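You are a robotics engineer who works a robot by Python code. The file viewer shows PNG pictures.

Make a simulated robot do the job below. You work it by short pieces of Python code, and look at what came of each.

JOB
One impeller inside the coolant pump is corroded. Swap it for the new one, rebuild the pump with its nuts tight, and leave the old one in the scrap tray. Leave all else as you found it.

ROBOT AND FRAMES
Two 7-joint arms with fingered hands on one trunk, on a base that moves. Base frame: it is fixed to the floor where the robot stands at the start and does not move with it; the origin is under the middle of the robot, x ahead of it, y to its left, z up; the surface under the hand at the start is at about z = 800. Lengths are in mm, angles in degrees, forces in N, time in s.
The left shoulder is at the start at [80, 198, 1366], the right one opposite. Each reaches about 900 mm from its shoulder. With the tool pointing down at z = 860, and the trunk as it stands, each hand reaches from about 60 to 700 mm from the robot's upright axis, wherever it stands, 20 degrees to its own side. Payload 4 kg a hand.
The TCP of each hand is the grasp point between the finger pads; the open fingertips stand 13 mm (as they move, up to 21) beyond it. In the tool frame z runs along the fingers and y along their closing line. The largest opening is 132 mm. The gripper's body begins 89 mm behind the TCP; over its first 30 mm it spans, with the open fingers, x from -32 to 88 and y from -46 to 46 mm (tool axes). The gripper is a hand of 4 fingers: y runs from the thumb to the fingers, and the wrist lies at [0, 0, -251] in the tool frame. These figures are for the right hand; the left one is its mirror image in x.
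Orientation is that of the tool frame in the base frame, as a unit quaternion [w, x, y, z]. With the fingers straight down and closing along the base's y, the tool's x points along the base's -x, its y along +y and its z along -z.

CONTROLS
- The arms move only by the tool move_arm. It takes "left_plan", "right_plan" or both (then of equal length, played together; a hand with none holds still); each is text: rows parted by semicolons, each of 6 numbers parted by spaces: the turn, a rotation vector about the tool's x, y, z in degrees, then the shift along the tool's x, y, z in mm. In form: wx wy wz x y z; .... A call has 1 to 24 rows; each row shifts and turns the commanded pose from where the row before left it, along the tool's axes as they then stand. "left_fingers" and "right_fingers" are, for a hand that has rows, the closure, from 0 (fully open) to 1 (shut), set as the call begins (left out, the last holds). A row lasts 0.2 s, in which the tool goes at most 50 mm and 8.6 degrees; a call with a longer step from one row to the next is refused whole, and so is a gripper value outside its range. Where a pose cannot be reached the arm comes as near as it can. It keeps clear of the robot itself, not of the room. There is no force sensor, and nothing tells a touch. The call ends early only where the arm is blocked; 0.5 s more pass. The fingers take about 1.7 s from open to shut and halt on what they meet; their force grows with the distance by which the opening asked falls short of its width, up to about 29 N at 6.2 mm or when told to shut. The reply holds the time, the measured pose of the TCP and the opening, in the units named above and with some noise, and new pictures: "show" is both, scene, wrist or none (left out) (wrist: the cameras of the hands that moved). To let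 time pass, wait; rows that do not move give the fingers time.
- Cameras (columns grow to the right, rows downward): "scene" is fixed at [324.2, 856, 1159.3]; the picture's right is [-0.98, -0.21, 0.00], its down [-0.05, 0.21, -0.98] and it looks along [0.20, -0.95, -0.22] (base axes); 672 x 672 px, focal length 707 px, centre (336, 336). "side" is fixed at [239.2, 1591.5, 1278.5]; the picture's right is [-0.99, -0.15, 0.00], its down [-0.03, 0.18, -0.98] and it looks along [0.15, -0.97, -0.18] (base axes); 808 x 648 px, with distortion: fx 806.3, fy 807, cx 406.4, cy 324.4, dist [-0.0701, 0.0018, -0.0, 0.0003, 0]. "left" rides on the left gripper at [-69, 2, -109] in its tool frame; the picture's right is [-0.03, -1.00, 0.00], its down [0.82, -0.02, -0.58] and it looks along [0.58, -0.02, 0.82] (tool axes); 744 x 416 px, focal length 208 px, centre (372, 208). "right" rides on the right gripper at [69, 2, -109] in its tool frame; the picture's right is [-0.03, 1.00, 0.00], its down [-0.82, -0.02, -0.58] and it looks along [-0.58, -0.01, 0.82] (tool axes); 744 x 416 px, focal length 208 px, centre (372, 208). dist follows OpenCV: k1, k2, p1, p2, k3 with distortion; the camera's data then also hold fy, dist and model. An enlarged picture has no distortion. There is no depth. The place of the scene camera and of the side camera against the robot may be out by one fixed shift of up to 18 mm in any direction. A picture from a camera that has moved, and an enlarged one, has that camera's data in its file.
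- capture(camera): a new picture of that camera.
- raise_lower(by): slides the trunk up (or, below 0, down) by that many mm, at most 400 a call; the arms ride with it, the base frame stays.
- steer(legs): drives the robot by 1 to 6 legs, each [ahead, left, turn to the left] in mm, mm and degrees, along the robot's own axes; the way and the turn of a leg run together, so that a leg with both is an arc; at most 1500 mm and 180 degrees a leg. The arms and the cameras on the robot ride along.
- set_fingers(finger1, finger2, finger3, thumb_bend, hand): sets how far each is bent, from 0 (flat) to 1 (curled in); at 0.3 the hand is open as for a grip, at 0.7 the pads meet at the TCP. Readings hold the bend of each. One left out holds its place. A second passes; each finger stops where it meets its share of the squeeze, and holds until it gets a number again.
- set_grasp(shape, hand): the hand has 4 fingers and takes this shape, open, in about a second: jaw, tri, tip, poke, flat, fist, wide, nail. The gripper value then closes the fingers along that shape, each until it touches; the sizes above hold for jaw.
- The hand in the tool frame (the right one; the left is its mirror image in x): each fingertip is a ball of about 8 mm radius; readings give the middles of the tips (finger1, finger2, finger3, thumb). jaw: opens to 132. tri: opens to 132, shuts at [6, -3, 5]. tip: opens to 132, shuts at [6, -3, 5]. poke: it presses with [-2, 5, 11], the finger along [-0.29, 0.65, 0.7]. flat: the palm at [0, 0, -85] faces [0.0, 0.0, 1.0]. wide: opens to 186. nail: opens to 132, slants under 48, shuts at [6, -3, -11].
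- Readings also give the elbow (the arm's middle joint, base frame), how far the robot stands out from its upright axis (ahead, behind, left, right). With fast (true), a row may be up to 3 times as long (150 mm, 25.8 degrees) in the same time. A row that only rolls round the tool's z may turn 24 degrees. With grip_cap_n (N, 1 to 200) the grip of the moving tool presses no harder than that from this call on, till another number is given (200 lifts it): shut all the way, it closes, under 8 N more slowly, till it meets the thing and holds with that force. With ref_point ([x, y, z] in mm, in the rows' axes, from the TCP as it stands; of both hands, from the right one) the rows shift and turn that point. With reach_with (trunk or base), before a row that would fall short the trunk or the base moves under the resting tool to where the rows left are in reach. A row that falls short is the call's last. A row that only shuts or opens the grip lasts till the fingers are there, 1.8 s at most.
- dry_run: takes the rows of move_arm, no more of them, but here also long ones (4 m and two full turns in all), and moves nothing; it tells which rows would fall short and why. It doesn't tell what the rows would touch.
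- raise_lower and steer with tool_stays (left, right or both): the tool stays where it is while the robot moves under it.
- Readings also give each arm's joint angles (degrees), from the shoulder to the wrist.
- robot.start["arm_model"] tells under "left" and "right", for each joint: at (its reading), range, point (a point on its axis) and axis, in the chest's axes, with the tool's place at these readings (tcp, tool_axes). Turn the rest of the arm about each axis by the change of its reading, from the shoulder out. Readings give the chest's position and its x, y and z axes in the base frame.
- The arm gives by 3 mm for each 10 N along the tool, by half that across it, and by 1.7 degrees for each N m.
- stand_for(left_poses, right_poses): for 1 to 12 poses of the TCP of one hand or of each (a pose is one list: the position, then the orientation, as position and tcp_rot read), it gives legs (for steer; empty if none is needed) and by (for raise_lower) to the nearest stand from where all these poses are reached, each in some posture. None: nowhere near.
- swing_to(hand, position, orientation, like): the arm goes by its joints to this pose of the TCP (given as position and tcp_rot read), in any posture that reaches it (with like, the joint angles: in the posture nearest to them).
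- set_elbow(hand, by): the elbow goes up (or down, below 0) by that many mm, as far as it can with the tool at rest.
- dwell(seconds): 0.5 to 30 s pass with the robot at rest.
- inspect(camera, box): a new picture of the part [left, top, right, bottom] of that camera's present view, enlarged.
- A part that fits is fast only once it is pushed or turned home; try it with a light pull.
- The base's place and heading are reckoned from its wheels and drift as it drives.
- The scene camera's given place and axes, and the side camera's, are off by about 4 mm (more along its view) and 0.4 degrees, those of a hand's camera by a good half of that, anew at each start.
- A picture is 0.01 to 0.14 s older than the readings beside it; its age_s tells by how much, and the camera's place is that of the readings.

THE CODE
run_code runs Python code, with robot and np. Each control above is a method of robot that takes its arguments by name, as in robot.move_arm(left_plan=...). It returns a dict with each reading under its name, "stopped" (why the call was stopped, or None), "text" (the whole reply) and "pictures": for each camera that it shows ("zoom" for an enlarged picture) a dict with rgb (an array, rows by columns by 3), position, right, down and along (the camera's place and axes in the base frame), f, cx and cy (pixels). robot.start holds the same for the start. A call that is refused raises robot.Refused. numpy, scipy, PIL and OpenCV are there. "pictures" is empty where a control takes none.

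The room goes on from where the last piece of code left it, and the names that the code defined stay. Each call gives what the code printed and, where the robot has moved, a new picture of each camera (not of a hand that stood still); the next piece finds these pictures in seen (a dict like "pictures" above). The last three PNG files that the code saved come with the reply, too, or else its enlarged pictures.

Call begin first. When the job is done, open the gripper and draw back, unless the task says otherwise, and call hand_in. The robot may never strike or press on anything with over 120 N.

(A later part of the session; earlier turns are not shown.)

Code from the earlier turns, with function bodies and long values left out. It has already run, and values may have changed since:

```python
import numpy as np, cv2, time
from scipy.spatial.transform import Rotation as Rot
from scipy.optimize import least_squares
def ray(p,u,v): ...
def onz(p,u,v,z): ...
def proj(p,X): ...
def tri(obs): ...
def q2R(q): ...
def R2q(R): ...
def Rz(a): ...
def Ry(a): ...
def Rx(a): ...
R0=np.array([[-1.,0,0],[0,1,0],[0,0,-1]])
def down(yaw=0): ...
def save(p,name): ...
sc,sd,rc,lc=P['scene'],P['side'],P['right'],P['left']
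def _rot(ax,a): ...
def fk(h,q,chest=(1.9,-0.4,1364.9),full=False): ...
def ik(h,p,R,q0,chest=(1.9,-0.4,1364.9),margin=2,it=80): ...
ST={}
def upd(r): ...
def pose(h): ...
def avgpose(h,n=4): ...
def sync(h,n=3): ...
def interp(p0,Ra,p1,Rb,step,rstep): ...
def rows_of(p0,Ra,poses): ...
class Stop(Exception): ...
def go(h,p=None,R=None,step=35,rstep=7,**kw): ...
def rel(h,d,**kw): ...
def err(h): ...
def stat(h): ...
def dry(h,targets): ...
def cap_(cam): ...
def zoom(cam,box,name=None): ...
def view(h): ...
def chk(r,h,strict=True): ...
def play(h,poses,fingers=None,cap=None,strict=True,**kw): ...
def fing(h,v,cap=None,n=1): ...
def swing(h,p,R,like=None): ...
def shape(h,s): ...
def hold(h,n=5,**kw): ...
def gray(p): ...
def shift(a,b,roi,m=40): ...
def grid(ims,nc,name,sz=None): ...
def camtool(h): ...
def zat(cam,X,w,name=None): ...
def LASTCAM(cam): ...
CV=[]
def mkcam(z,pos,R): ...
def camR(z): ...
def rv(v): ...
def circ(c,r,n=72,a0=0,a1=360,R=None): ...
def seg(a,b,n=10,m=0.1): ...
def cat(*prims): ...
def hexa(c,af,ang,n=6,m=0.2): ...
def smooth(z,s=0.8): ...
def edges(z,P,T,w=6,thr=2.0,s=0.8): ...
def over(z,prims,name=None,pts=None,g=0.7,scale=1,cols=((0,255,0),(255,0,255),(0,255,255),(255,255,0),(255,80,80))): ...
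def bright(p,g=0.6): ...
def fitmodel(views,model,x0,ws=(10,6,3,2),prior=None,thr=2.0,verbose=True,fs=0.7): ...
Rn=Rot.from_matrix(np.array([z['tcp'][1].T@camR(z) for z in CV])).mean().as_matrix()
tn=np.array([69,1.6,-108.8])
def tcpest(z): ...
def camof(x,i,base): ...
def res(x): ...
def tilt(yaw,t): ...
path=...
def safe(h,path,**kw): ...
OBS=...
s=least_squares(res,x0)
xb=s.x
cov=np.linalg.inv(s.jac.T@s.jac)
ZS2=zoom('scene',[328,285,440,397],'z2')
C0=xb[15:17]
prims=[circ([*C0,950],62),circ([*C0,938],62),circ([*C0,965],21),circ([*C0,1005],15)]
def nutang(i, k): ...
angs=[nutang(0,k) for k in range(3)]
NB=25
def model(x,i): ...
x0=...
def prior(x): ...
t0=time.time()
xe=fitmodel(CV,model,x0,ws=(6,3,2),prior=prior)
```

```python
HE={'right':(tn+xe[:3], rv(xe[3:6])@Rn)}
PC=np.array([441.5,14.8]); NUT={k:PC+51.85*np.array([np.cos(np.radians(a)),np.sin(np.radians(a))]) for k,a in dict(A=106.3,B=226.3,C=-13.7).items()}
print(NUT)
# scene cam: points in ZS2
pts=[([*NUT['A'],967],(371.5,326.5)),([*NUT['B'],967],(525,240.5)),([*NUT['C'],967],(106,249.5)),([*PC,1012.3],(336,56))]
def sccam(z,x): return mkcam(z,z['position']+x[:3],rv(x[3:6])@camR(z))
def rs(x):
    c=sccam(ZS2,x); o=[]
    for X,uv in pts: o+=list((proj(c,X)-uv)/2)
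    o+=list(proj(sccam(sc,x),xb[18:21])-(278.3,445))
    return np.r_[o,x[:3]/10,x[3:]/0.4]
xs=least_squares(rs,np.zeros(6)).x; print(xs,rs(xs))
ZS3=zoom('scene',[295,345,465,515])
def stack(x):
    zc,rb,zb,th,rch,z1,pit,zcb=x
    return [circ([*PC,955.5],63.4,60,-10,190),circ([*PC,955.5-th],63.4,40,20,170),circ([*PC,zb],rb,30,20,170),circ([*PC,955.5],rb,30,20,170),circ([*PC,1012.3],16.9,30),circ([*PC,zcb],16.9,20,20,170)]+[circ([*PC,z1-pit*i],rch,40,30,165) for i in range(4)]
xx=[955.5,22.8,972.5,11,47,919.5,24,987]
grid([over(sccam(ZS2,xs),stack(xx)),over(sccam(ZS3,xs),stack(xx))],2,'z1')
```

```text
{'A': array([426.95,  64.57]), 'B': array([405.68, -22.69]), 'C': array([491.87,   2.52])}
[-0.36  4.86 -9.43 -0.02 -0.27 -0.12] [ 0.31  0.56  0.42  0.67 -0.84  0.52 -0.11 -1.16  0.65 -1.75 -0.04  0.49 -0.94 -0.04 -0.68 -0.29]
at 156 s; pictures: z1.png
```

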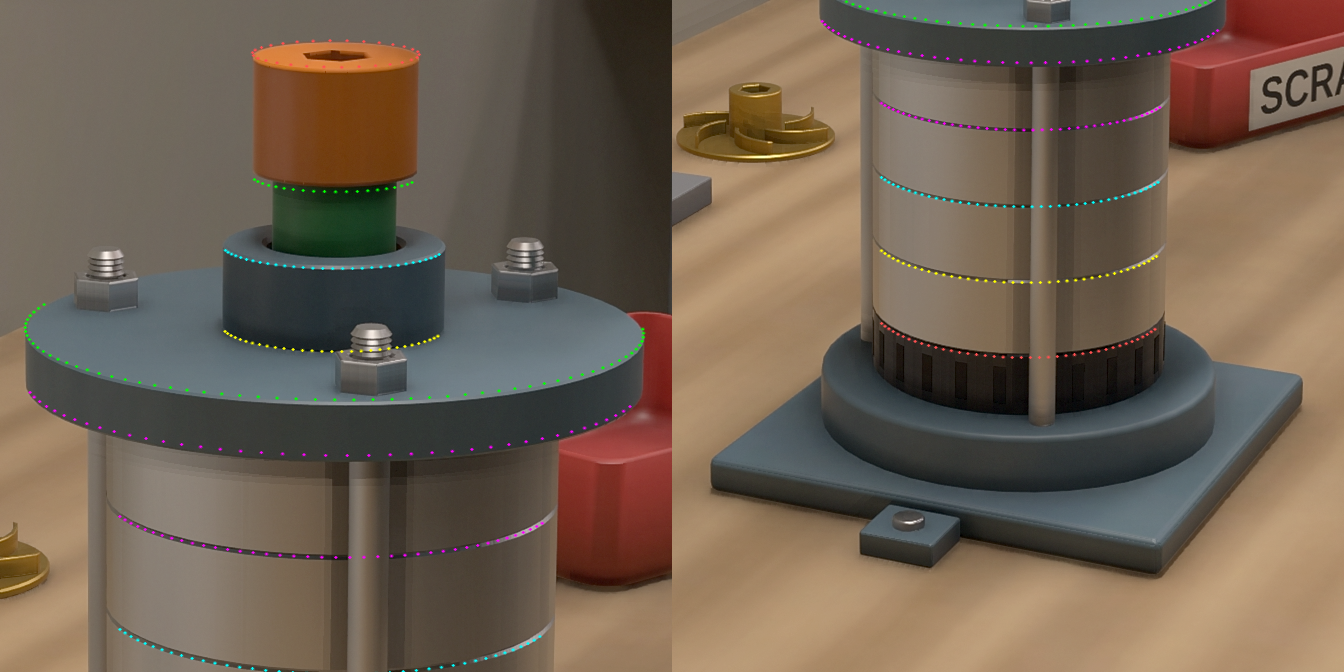

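```python
def model(x,i):
    c=sccam([ZS2,ZS3][i],x)
    pr=[circ([*PC,955.5],63.4,60,20,170),circ([*PC,955.5-x[6]],63.4,40,20,170),circ([*PC,x[7]],x[8],30,20,170),circ([*PC,1012.3],16.9,30),circ([*PC,x[9]],16.9,20,20,170)]+[circ([*PC,x[10]-x[11]*j],47,40,30,165) for j in range(4)]
    for sgn in(1,-1):
        d=np.r_[PC-np.array([324,861]),0]; d/=np.linalg.norm(d); n=np.array([-d[1],d[0],0])*sgn
        for r_,za,zb_ in [(63.5,946,954),(x[8],958,970),(17,991,1010),(x[12],975,985),(x[13],852,935)]:
            pr.append(seg(np.r_[PC,za]+n*r_,np.r_[PC,zb_]+n*r_,8))
    return (c,*cat(*pr))
xs2=fitmodel([ZS2,ZS3],model,np.r_[xs,12,972.5,22.8,988,919.5,24,12.7,47],ws=(5,3,2),prior=lambda x:np.r_[x[:3]/10,x[3:6]/0.4,proj(sccam(sc,x),xb[18:21])-(278.3,445)])
print(xs2); XS=xs2[:6]
lib6=r'''
OFF={'right':[],'left':[]}
def tcp_est(z,h):
    tnn=np.array([69,1.6,-108.8])*([1,1,1] if h=='right' else [-1,1,1]); Rnn=RN[h]
    R2=camR(z)@Rnn.T; R=Rot.from_matrix(np.array([z['tcp'][1],R2])).mean().as_matrix()
    p=(z['tcp'][0]+(z['position']-R@tnn))/2
    if z.get('usecmd',True) and np.linalg.norm(p-z['cmd'][0])<2.5 and ABS[h]:
        p=(2*p+z['cmd'][0]+BIAS[h])/3
        if np.degrees(Rot.from_matrix(R@z['cmd'][1].T).magnitude())<0.5: R=Rot.from_matrix(np.array([R,R,z['cmd'][1]])).mean().as_matrix()
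    return p,R
def look(cam,X,w,name=None):
    z=zat(cam,X,w,name)
    if cam=='scene': return sccam(z,XS)
    if cam=='side': return sccam(z,XSD)
    p,R=tcp_est(z,cam); z['T']=(p,R); t,Rc=HE[cam]
    return mkcam(z,p+R@t,R@Rc)
def shifted(z,d,r=None):
    """view with the hand pose corrected by d (mm, base) and r (deg)"""
    p,R=z['T']; h=z['cam']; t,Rc=HE[h]; p=p+d
    if r is not None: R=rv(r)@R
    o=mkcam(z,p+R@t,R@Rc); o['T']=(p,R); return o
'''
open('lib6.py','w').write(lib6); exec(lib6)
RN={'right':Rn}; ABS={'right':False,'left':False}; BIAS={'right':np.zeros(3),'left':np.zeros(3)}; XSD=np.r_[XS[:3],0,0,0]
safe('right',[([430,-150,1040],down(0))])
swing('right',[400,-240,960],down(0),like=ST['right_joint angles']); hold('right',2); stat('right')
for d in ([0,0,-10],[0,10,0],[10,0,0],[0,-10,0],[-10,0,0]):
    rel('right',d); stat('right')
```

```text
fit n 514 of 840 med 0.15 inl 0.97
[ -1.07   1.46  -1.49   0.5   -0.18  -0.03  11.1  973.04  22.69 988.73 920.93  23.81  12.56  46.75]
right pos [ 400.2 -240.8  960.3] err [ 0.2 -0.8  0.3] [0.   0.11 0.  ] open 130.4 q [7.8, -35.0, 66.0, 77.4, 126.7, 139.0, 29.0] chest 1412.3 t 159.0
right pos [ 400.  -240.3  949.1] err [ 0.  -0.3 -0.9] [0.   0.11 0.11] open 130.4 q [7.7, -34.9, 64.9, 76.2, 129.5, 135.1, 31.8] chest 1415.3 t 159.5
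right pos [ 398.5 -230.8  950.5] err [-1.5 -0.8  0.5] [0.   0.11 0.  ] open 130.4 q [5.9, -35.8, 65.5, 75.7, 130.6, 133.5, 34.7] chest 1419.2 t 160.1
right pos [ 410.8 -232.   949.7] err [ 0.8 -2.  -0.3] [0.   0.11 0.  ] open 130.4 q [5.9, -33.0, 64.9, 73.5, 130.6, 133.5, 34.7] chest 1420.3 t 160.8
right pos [ 410.1 -240.7  949.6] err [ 0.1 -0.7 -0.4] [0.   0.11 0.  ] open 130.4 q [7.6, -33.0, 65.0, 73.3, 130.8, 133.3, 33.2] chest 1418.6 t 161.4
right pos [ 400.2 -240.5  950.6] err [ 0.2 -0.5  0.6] [0. 0. 0.] open 130.4 q [7.8, -35.2, 65.3, 75.2, 130.8, 133.3, 33.0] chest 1420.2 t 162.1
at 162 s; pictures: scene, right, side
```

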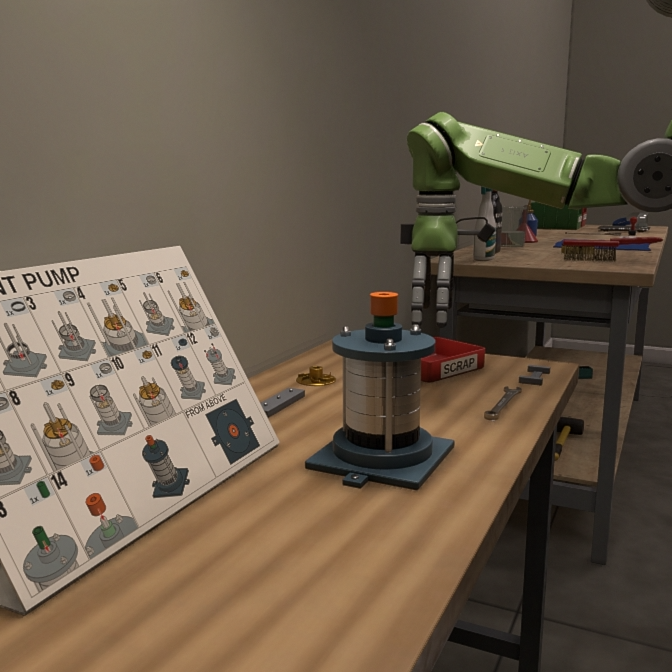

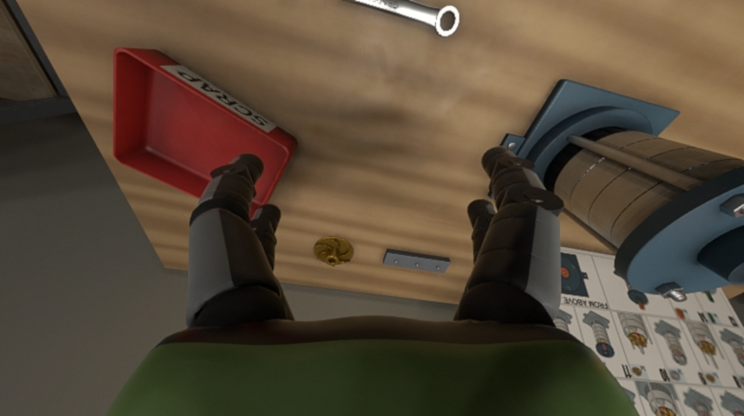

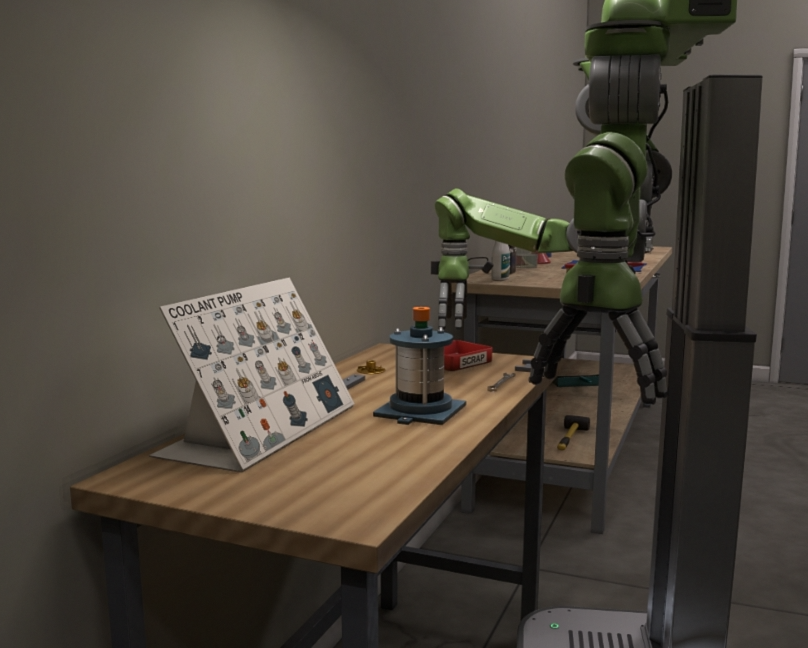

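```python
ABS['right']=True
IV=[];PV=[]
for p,yaw in [([560,-290,900],0),([585,-290,900],-70),([585,-290,900],70)]:
    safe('right',[(p,down(yaw))],rstep=8.4); hold('right',2); stat('right')
    IV.append(look('right',[590,-300,812],130))
for p,yaw in [([610,-175,900],70),([590,-175,900],-10),([600,-185,900],-70)]:
    safe('right',[(p,down(yaw))],rstep=8.4); hold('right',2); stat('right')
    PV.append(look('right',[625,-165,812],200))
grid(IV+PV,2,'z1')
```

```text
right pos [ 560.  -291.9  899.2] err [ 0.  -1.9 -0.8] [0.   0.11 0.  ] open 130.4 q [11.2, 10.4, 38.4, 44.4, 142.4, 114.0, 41.2] chest 1420.4 t 164.3
right pos [ 585.  -291.3  899.5] err [ 0.  -1.3 -0.5] [-0.12  0.23  0.04] open 130.4 q [10.5, 20.4, 26.5, 45.1, 143.1, 112.4, 112.7] chest 1422.1 t 167.0
right pos [ 585.6 -290.8  899.6] err [ 0.6 -0.8 -0.4] [-0.16  0.03  0.05] open 130.4 q [10.5, 17.3, 37.3, 34.1, 145.7, 107.5, -24.8] chest 1422.1 t 171.5
right pos [ 610.2 -174.5  897.5] err [ 0.2  0.5 -2.5] [-0.16  0.03  0.05] open 130.4 q [-2.4, 24.0, 31.1, 31.2, 147.2, 104.2, -10.3] chest 1426.3 t 173.4
right pos [ 589.6 -174.6  899.5] err [-0.4  0.4 -0.5] [-0.11  0.01  0.24] open 130.4 q [-2.5, 19.0, 28.3, 44.1, 143.7, 111.3, 66.0] chest 1426.3 t 176.3
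right pos [ 602. -185.  898.] err [ 2.  0. -2.] [-0.09  0.07  0.04] open 130.4 q [-1.3, 24.3, 20.5, 46.8, 143.5, 111.7, 124.8] chest 1426.3 t 178.8
at 179 s; pictures: scene, right, side, z1.png
```

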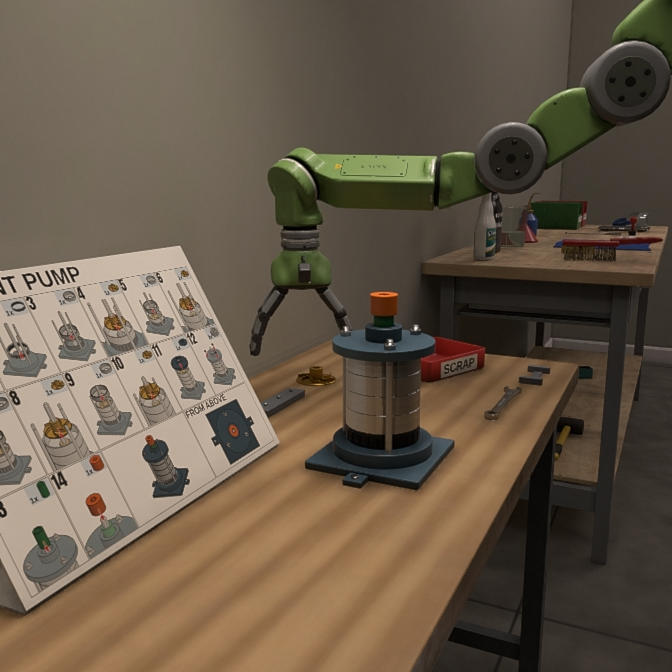

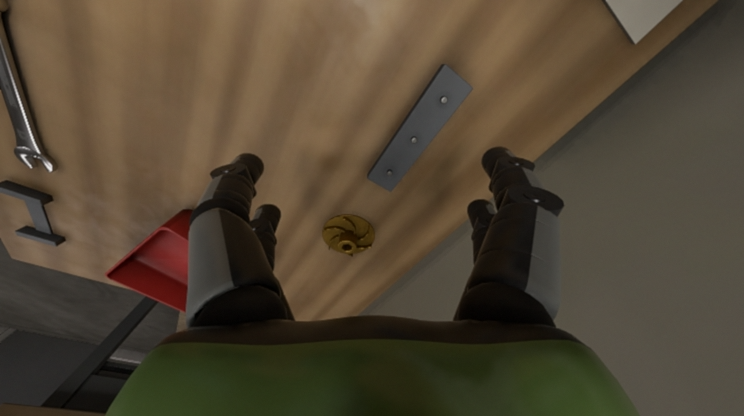

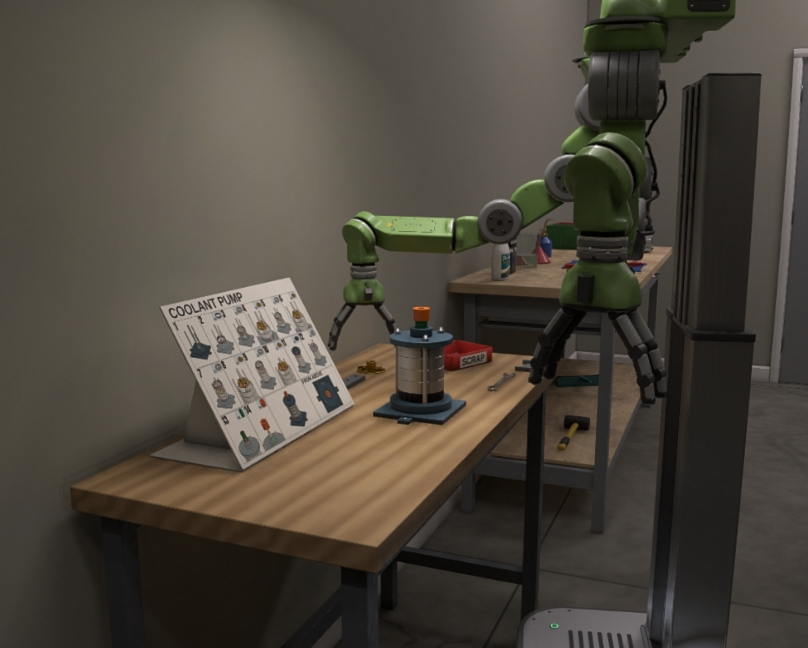

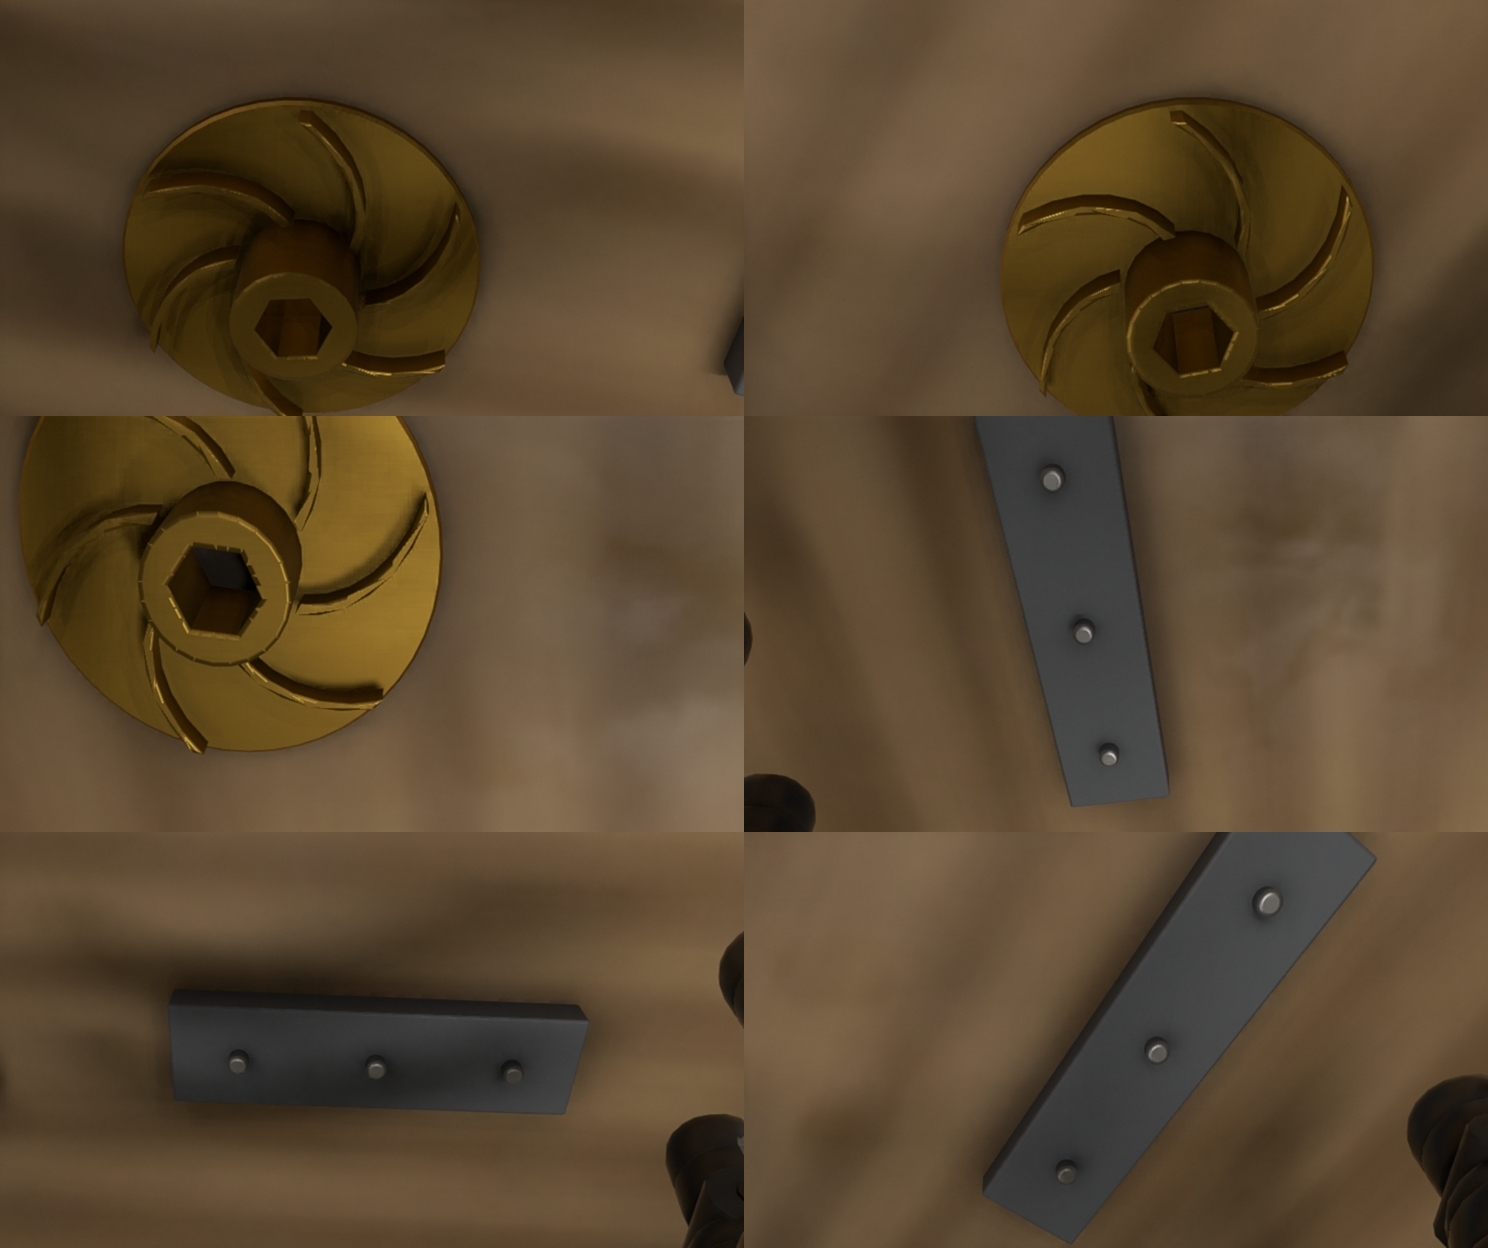

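```python
print('hub',tri([(IV[0],293.5,327),(IV[1],452,340),(IV[2],213,174)]))
pins=[tri([(PV[0],308,65),(PV[1],237,233),(PV[2],323,342)]),tri([(PV[0],340,218),(PV[1],376,238),(PV[2],413,221)]),tri([(PV[0],365,342),(PV[1],514,243),(PV[2],526,72)])]
print(pins)
print('bar corner',tri([(PV[0],425,380),(PV[1],588,188)]),tri([(PV[0],328,390),(PV[1],565,282),(PV[2],632,26)]), tri([(PV[1],171,157),(PV[2],239,350)]))
h0=tri([(IV[0],293.5,327),(IV[1],452,340),(IV[2],213,174)])[0]
def model(x,i):
    c=shifted(IV[i],x[8+3*i:11+3*i])
    return (c,*cat(circ([x[0],x[1],x[2]],x[3],40),circ([x[0],x[1],x[4]],x[5],60),hexa([x[0],x[1],x[2]],x[6],x[7],4)))
print([onz(IV[0],*uv,h0[2])-h0 for uv in [(255,326),(332,327),(275,299),(232,327)]], onz(IV[0],124,245,803)-h0)
xi=fitmodel(IV,model,np.r_[h0,11.5,803,35,12.8,-1,np.zeros(9)],ws=(12,6,3,2),prior=lambda x:x[8:]/0.4); print(xi)
grid([over(model(xi,i)[0],[model(xi,i)[1]]) for i in range(3)],2,'z2')
WV=[]
safe('right',[([480,-230,930],down(-20))])
for p,yaw in [([330,-245,900],-13),([300,-245,900],-90),([290,-245,900],70)]:
    safe('right',[(p,down(yaw))],rstep=8.4); hold('right',2); stat('right')
    WV.append(look('right',[285,-243,803],330 if yaw==-13 else 420))
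grid(WV,2,'z1')
```

```text
hub (array([ 610.34, -315.55,  820.76]), [0.4, 0.73, 0.54])
[(array([ 625.24, -204.22,  813.48]), [0.4, 0.45, 0.52]), (array([ 634.44, -165.58,  814.08]), [0.41, 0.11, 0.43]), (array([ 644.05, -126.83,  814.28]), [0.46, 0.15, 0.6])]
bar corner (array([ 632.81, -104.59,  810.1 ]), [0.2, 0.2]) (array([ 663.85, -111.39,  809.26]), [0.47, 0.12, 0.36]) (array([ 606.42, -221.75,  795.47]), [0.57, 0.57])
[array([-0.62, -6.79,  0.  ]), array([0.02, 7.57, 0.  ]), array([-6.38, -2.49,  0.  ]), array([ -0.53, -11.11,   0.  ])] [ -8.86 -33.5  -17.76]
fit n 256 of 372 med 0.3 inl 0.9
[ 609.46 -315.67  821.98   11.8   800.83   35.42   12.68    0.96    0.73   -0.81   -1.36   -0.91    0.11    0.12   -0.01   -0.01   -0.05]
right pos [ 330.3 -244.3  899.8] err [ 0.3  0.7 -0.2] [ 0.    0.   -0.21] open 130.4 q [10.9, -39.7, 46.6, 93.3, 136.5, 124.5, 48.7] chest 1425.1 t 184.0
right pos [ 299.  -245.   900.4] err [-1.   0.   0.4] [-0.08  0.08  0.32] open 130.4 q [12.5, -39.2, 35.2, 105.5, 134.8, 127.1, 122.1] chest 1425.1 t 187.1
EXTRA stopped in row 6 (right hand) : the arm was blocked (arm near the robot's body); the commanded pose is now the measured one
STOPPED stopped in row 6 (right hand): the arm was blocked (arm near the robot's body); the commanded pose is now the measured one
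Traceback (most recent call last):
  File "code24", line 16, in <module>
    safe('right',[(p,down(yaw))],rstep=8.4); hold('right',2); stat('right')
    ~~~~^^^^^^^^^^^^^^^^^^^^^^^^^^^^^^^^^^^
  File "code19", line 5, in safe
    for p,R in path: go(h,p,R,**kw)
                     ~~^^^^^^^^^^^^
Stop: stopped in row 6 (right hand): the arm was blocked (arm near the robot's body); the commanded pose is now the measured one
at 189 s; pictures: scene, right, side, z2.png
```

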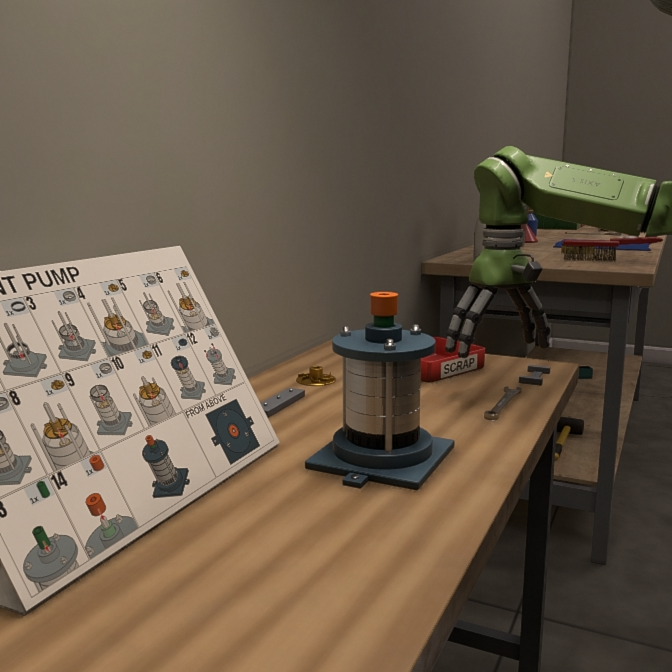

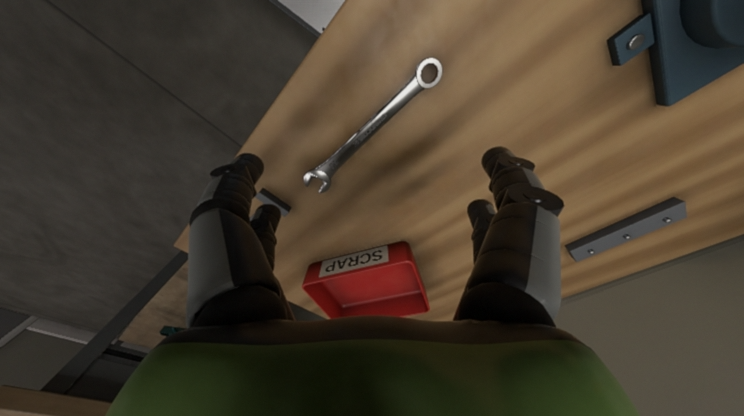

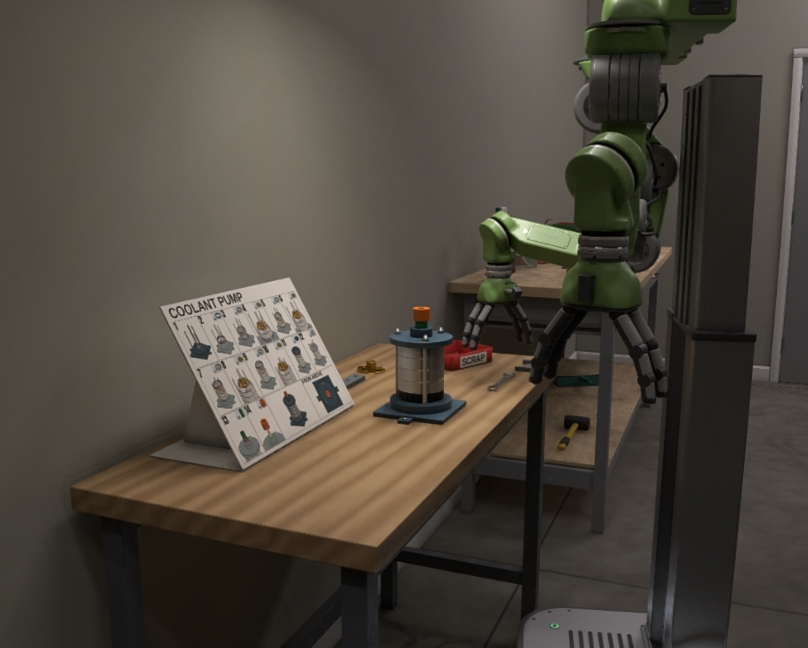

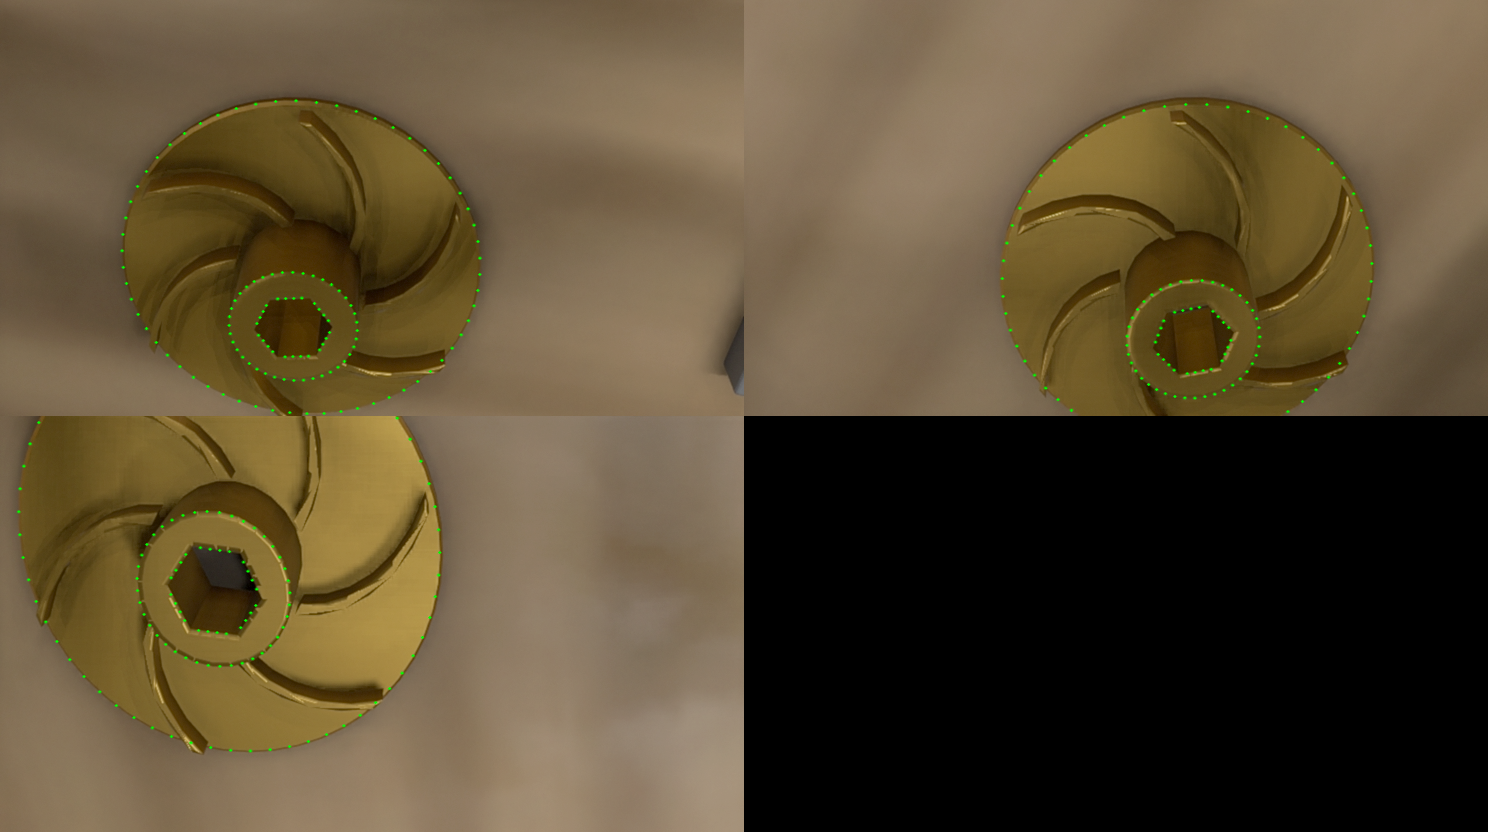

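```python
stat('right')
ABS['right']=False
print(dry('right',[([340,-235,890],down(-50))]))
safe('right',[([340,-235,890],down(-50))]); stat('right')
swing('right',[345,-230,880],down(-13),like=ST['right_joint angles']); hold('right',2); stat('right'); ABS['right']=True
WV.append(look('right',[304,-169,803],130)); WV.append(look('right',[268,-310,803],130))
grid(WV,2,'z1')
save(look('scene',[285,-243,803],112),'z2')
```

```text
right pos [ 297.3 -245.4  898.9] err [0. 0. 0.] [-0.  0. -0.] open 130.4 q [12.5, -40.8, 37.7, 104.8, 134.6, 127.3, 87.8] chest 1421.9 t 189.2
every row is in reach
right fingertips at the last pose, as now bent (base frame): [[386.0, -173.0, 886.0], [409.0, -201.0, 886.0], [296.0, -296.0, 886.0], [272.0, -268.0, 886.0]]
right pos [ 340.8 -235.9  890.6] err [ 0.8 -0.9  0.6] [-0.15 -0.31 -0.16] open 130.4 q [8.4, -33.0, 37.1, 97.6, 134.8, 126.9, 86.7] chest 1421.9 t 190.2
Traceback (most recent call last):
  File "code25", line 6, in <module>
    swing('right',[345,-230,880],down(-13),like=ST['right_joint angles']); hold('right',2); stat('right'); ABS['right']=True
    ~~~~~^^^^^^^^^^^^^^^^^^^^^^^^^^^^^^^^^^^^^^^^^^^^^^^^^^^^^^^^^^^^^^^^
Refused: it found no way there; nothing moved
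at 190 s; pictures: scene, right, side
```

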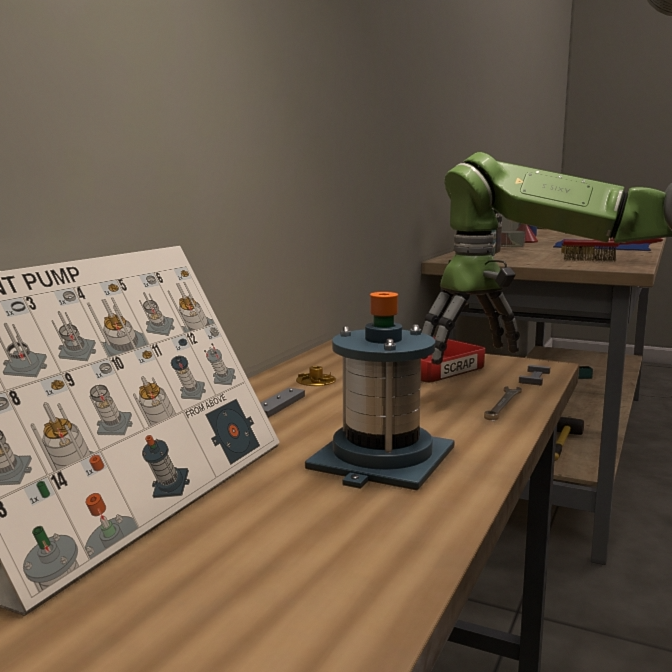

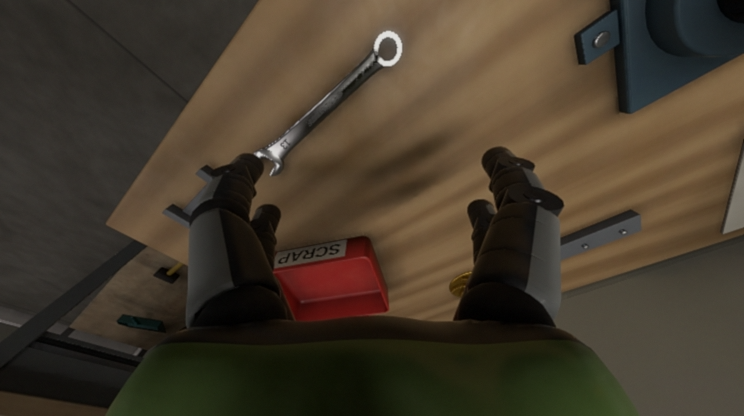

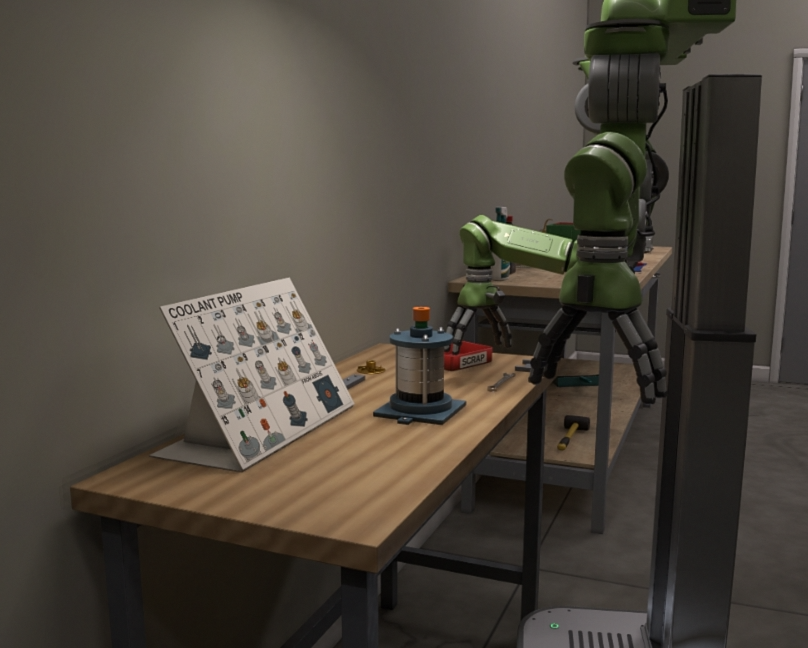

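```python
safe('right',[([345,-205,870],down(-13))]); hold('right',2); stat('right')
WV.append(look('right',[304,-169,803],130)); WV.append(look('right',[268,-310,803],130))
grid(WV,2,'z1')
save(look('scene',[285,-243,803],112),'z2')
```

```text
right pos [ 345.3 -206.2  871. ] err [ 0.3 -1.2  1. ] [ 0.11 -0.01  0.03] open 130.4 q [2.0, -32.8, 37.1, 93.9, 138.4, 121.4, 59.3] chest 1421.9 t 193.0
at 193 s; pictures: scene, right, side, z1.png, z2.png
```

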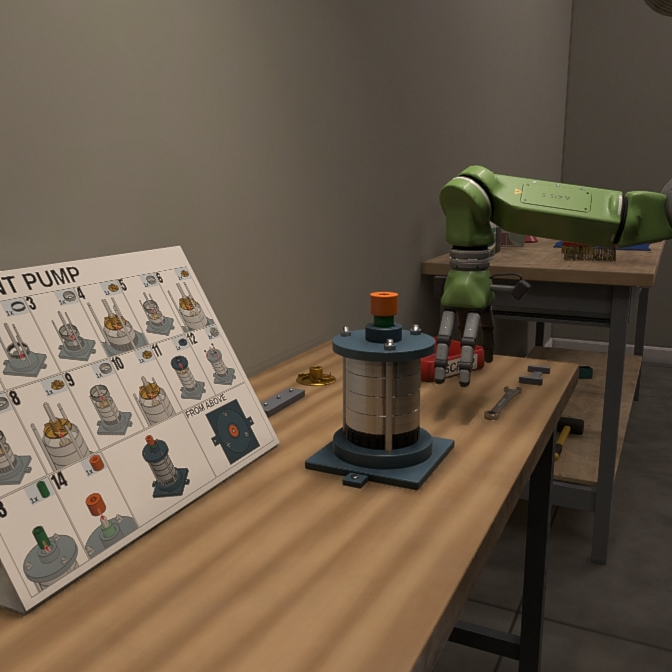

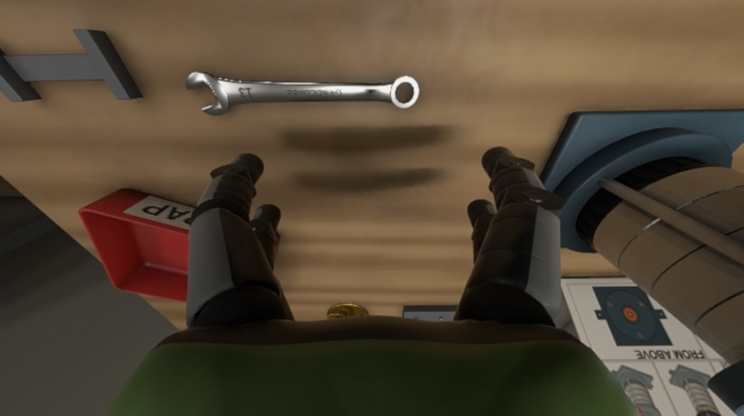

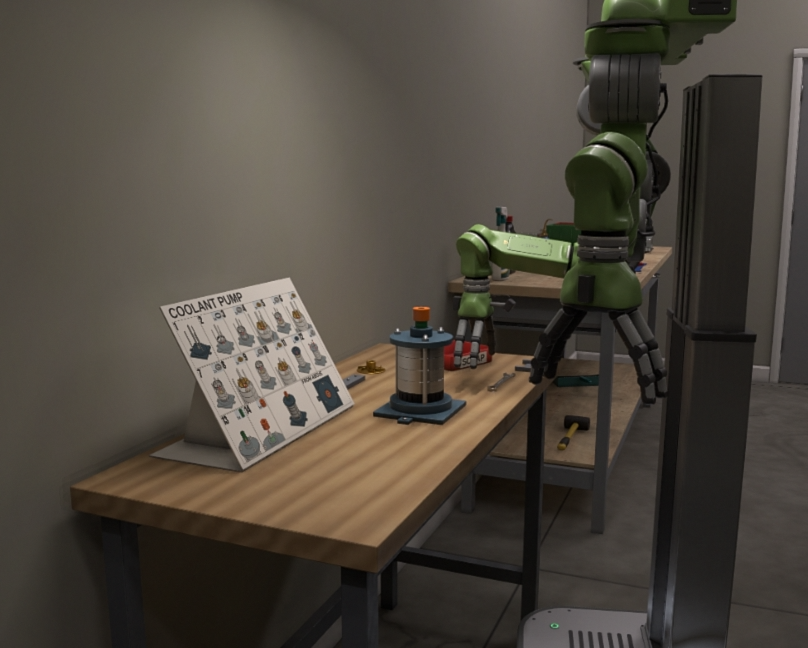

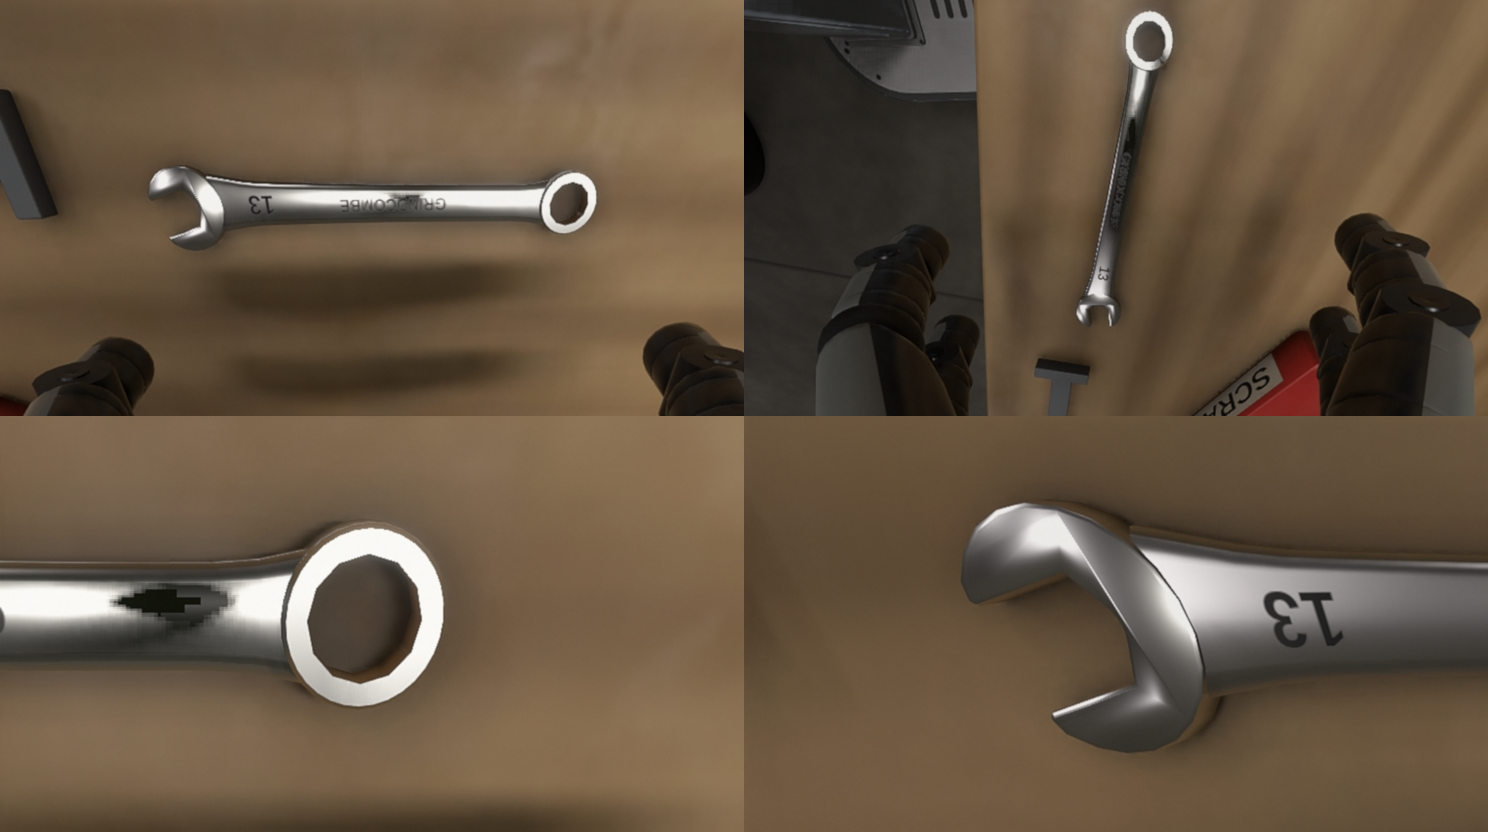

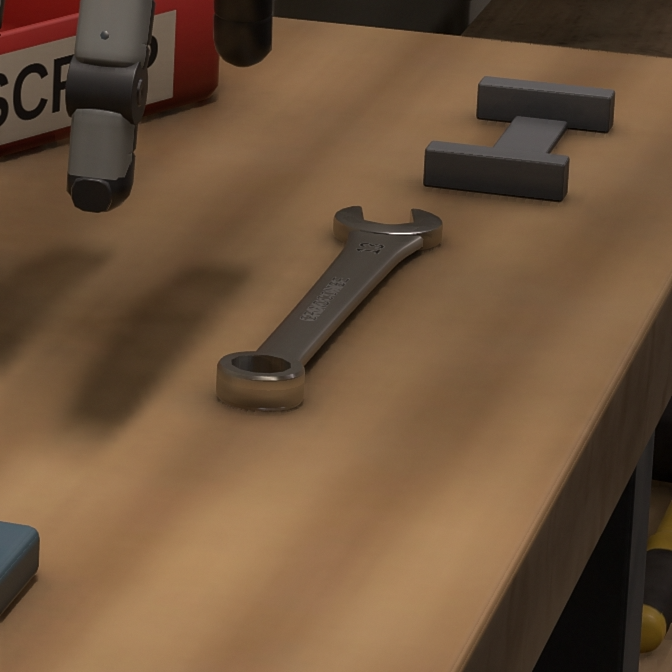

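```python
ZW=look('scene',[285,-243,803],112)
print('ring',tri([(WV[0],569,202.5),(WV[1],405,41),(WV[2],364,202)]))
print('tip1',tri([(WV[0],153,196),(WV[3],231,186)]),'tip2',tri([(WV[0],169,238),(WV[3],309,298),(WV[1],367,325)]))
for z in (804.5,):
    pts={k:onz(WV[3],*uv,z) for k,uv in dict(t1=(231,186),b1=(316,133),t2=(309,298),b2=(391,268),thr=(381,200),s1=(744,150),s2=(744,244),n1=(500,132),n2=(520,264)).items()}
    for k,v in pts.items(): print(k,v)
d1=pts['t1']-pts['b1']; d2=pts['t2']-pts['b2']; print(np.degrees(np.arctan2(d1[1],d1[0])),np.degrees(np.arctan2(d2[1],d2[0])))
n=np.array([-d1[1],d1[0],0]); n/=np.linalg.norm(n); print((pts['t2']-pts['t1'])@n,(pts['b2']-pts['b1'])@n)
for uv in [(300,187),(300,222),(400,187),(400,220),(500,186),(500,219)]: print(uv,onz(WV[0],*uv,804))
print([onz(WV[2],*uv,807) for uv in[(369,140),(360,267),(369,112),(360,291)]])
# top-down rectified picture
def ortho(z,c,zz,half,res=8,g=0.7):
    n=int(2*half*res); a=(np.arange(n)+0.5)/res-half
    X=np.stack([c[0]-a[:,None]+0*a[None,:],c[1]-a[None,:]+0*a[:,None],np.full((n,n),zz)],-1)
    uv=proj(z,X.reshape(-1,3)).reshape(n,n,2).astype(np.float32)-0.5
    return cv2.remap(bright(z,g),uv[...,0],uv[...,1],cv2.INTER_CUBIC)
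grid([ortho(WV[3],[266,-314],804.5,25,12),ortho(WV[2],[303,-169],807,25,12)],2,'z1')
```

```text
ring (array([ 303.74, -169.36,  802.79]), [0.81, 0.63, 0.54])
tip1 (array([ 260.83, -322.03,  807.22]), [0.78, 0.78]) tip2 (array([ 275.3 , -327.67,  799.23]), [0.33, 0.41, 0.49])
t1 [ 261.3  -324.38  804.5 ]
b1 [ 259.09 -309.6   804.5 ]
t2 [ 275.14 -324.04  804.5 ]
b2 [ 274.78 -310.79  804.5 ]
thr [ 267.56 -306.67  804.5 ]
s1 [ 274.43 -258.1   804.5 ]
s2 [ 284.13 -263.51  804.5 ]
n1 [ 264.87 -287.    804.5 ]
n2 [ 278.73 -293.75  804.5 ]
-81.49580900340858 -88.44261012627292
13.740910174994527 15.344667796960909
(300, 187) [ 271.6  -267.69  804.  ]
(300, 222) [ 282.8  -272.12  804.  ]
(400, 187) [ 281.28 -230.96  804.  ]
(400, 220) [ 292.18 -233.79  804.  ]
(500, 186) [ 290.64 -194.18  804.  ]
(500, 219) [ 301.87 -195.65  804.  ]
[array([ 296.45, -168.63,  807.  ]), array([ 310.44, -172.12,  807.  ]), array([ 293.5 , -168.14,  807.  ]), array([ 313.31, -172.6 ,  807.  ])]
at 193 s; pictures: z1.png
```

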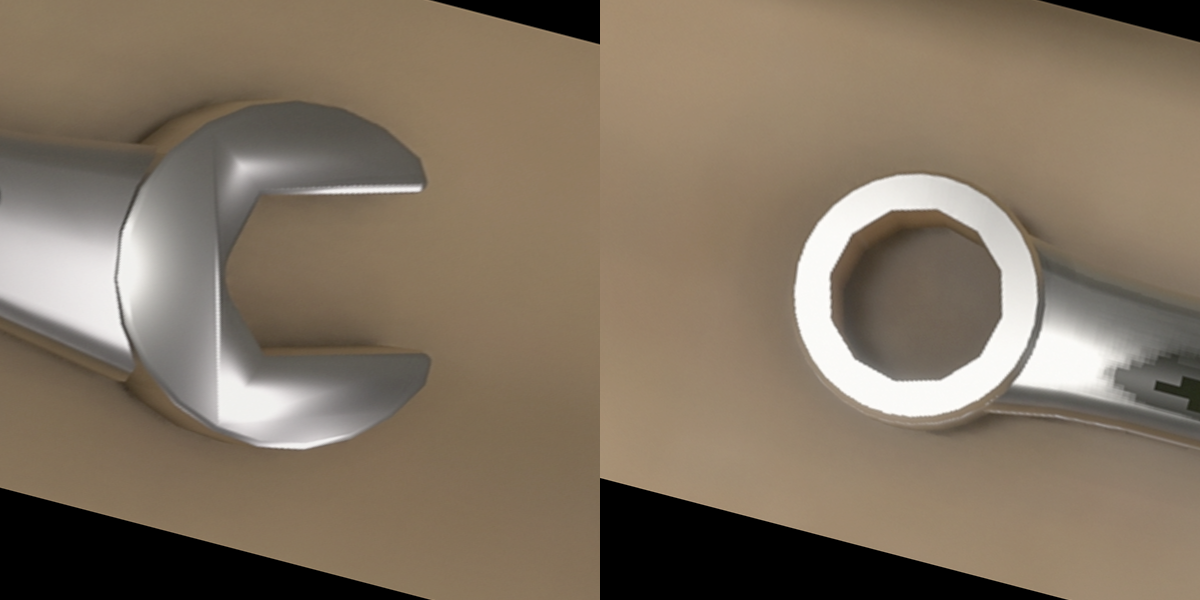

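```python
def camof2(i):
    return camof(xe,i,NB)
HV=[camof2(i) for i in range(15)]
for i in range(15): HV[i]['_sm0.8']=smooth(CV[i])
print(tri([(HV[6],249,9),(HV[4],503,25),(HV[5],203,120),(HV[13],481,126),(HV[14],499,77)]))
print(tri([(HV[1],235,46),(HV[3],209,72),(HV[13],228,50)]))
print(tri([(HV[6],497,19),(HV[2],538,99)]))
S3=sccam(ZS3,XS)
for uv in [(490,545),(489,573),(39,461),(39,488),(630,377),(630,402)]:
    print(uv,[onz(S3,*uv,z) for z in(797,807)])
```

```text
(array([379.16,  51.09, 893.81]), [53.86, 33.58, 63.81, 8.84, 26.65])
(array([488.15, -34.78, 886.4 ]), [90.67, 32.99, 58.98])
(array([ 481.93,   63.12, 1186.73]), [34.15, 34.15])
(490, 545) [array([388.8 ,  74.84, 797.  ]), array([386.98,  96.53, 807.  ])]
(489, 573) [array([387.29,  94.13, 797.  ]), array([385.51, 115.28, 807.  ])]
(39, 461) [array([537.63,  39.91, 797.  ]), array([531.68,  62.57, 807.  ])]
(39, 488) [array([532.33,  60.64, 797.  ]), array([526.53,  82.73, 807.  ])]
(630, 377) [array([353.9 , -71.24, 797.  ]), array([353.05, -45.5 , 807.  ])]
(630, 402) [array([352.84, -48.03, 797.  ]), array([352.01, -22.93, 807.  ])]
at 193 s; pictures: none, as the robot has not moved
```

```python
c1=tri([(HV[6],249,9),(HV[4],503,25),(HV[13],481,126),(HV[14],499,77)]); print(c1)
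c2=tri([(HV[6],497,19),(HV[1],235,46),(HV[2],538,99)]); print(c2)
c3=tri([(HV[13],228,50),(HV[3],209,72)]); print(c3)
def sq(hs,z,ang=-13.7):
    V_=[np.r_[PC+(Rz(ang)[:2,:2]@np.array(v))*hs,z] for v in[(1,1),(-1,1),(-1,-1),(1,-1)]]; return V_
pin_uv=None
Z4=zoom('scene',[250,340,362,452])
grid([over(S3,[cat(*[seg(sq(69,807)[i],sq(69,807)[(i+1)%4],20,0) for i in range(4)]),cat(*[seg(sq(69,798)[i],sq(69,798)[(i+1)%4],20,0) for i in range(2)])]),
      over(sccam(Z4,XS),[np.array([p[0] for p in pins]),circ([609.5,-315.7,822],11.8,20),circ([609.5,-315.7,800.8],35.4,40)]),
      over(ZW,[circ([303.7,-169.4,804],10.4,30)])],3,'z1')
```

```text
(array([387.42, 103.29, 809.16]), [0.61, 0.96, 0.72, 0.81])
(array([ 498.74,   32.66, 1059.68]), [50.62, 22.5, 30.43])
(array([495.8 , -73.75, 804.14]), [0.74, 0.74])
at 193 s; pictures: none, as the robot has not moved
```

```python
def plate(hs,zt,zb): return cat(*[seg(sq(hs,zt)[i],sq(hs,zt)[(i+1)%4],20,0) for i in range(4)],*[seg(sq(hs,zb)[i],sq(hs,zb)[(i+1)%4],20,0) for i in range(2)])
grid([over(S3,[plate(74,807,797)]),
      over(sccam(Z4,XS),[np.array([p[0] for p in pins]),circ([609.5,-315.7,822],11.8,20),circ([609.5,-315.7,800.8],35.4,40)]),
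      over(ZW,[circ([303.7,-169.4,804],10.4,30)])],3,'z9')
```

```text
at 193 s; pictures: none, as the robot has not moved
```

```python
grid([over(S3,[plate(74,807,797)]),
      over(sccam(Z4,XS),[np.array([p[0] for p in pins]),circ([609.5,-315.7,822],11.8,20),circ([609.5,-315.7,800.8],35.4,40)])],2,'z1')
over(ZW,[circ([303.7,-169.4,804],10.4,30)],'z2');
```

```text
at 193 s; pictures: z1.png, z2.png
```

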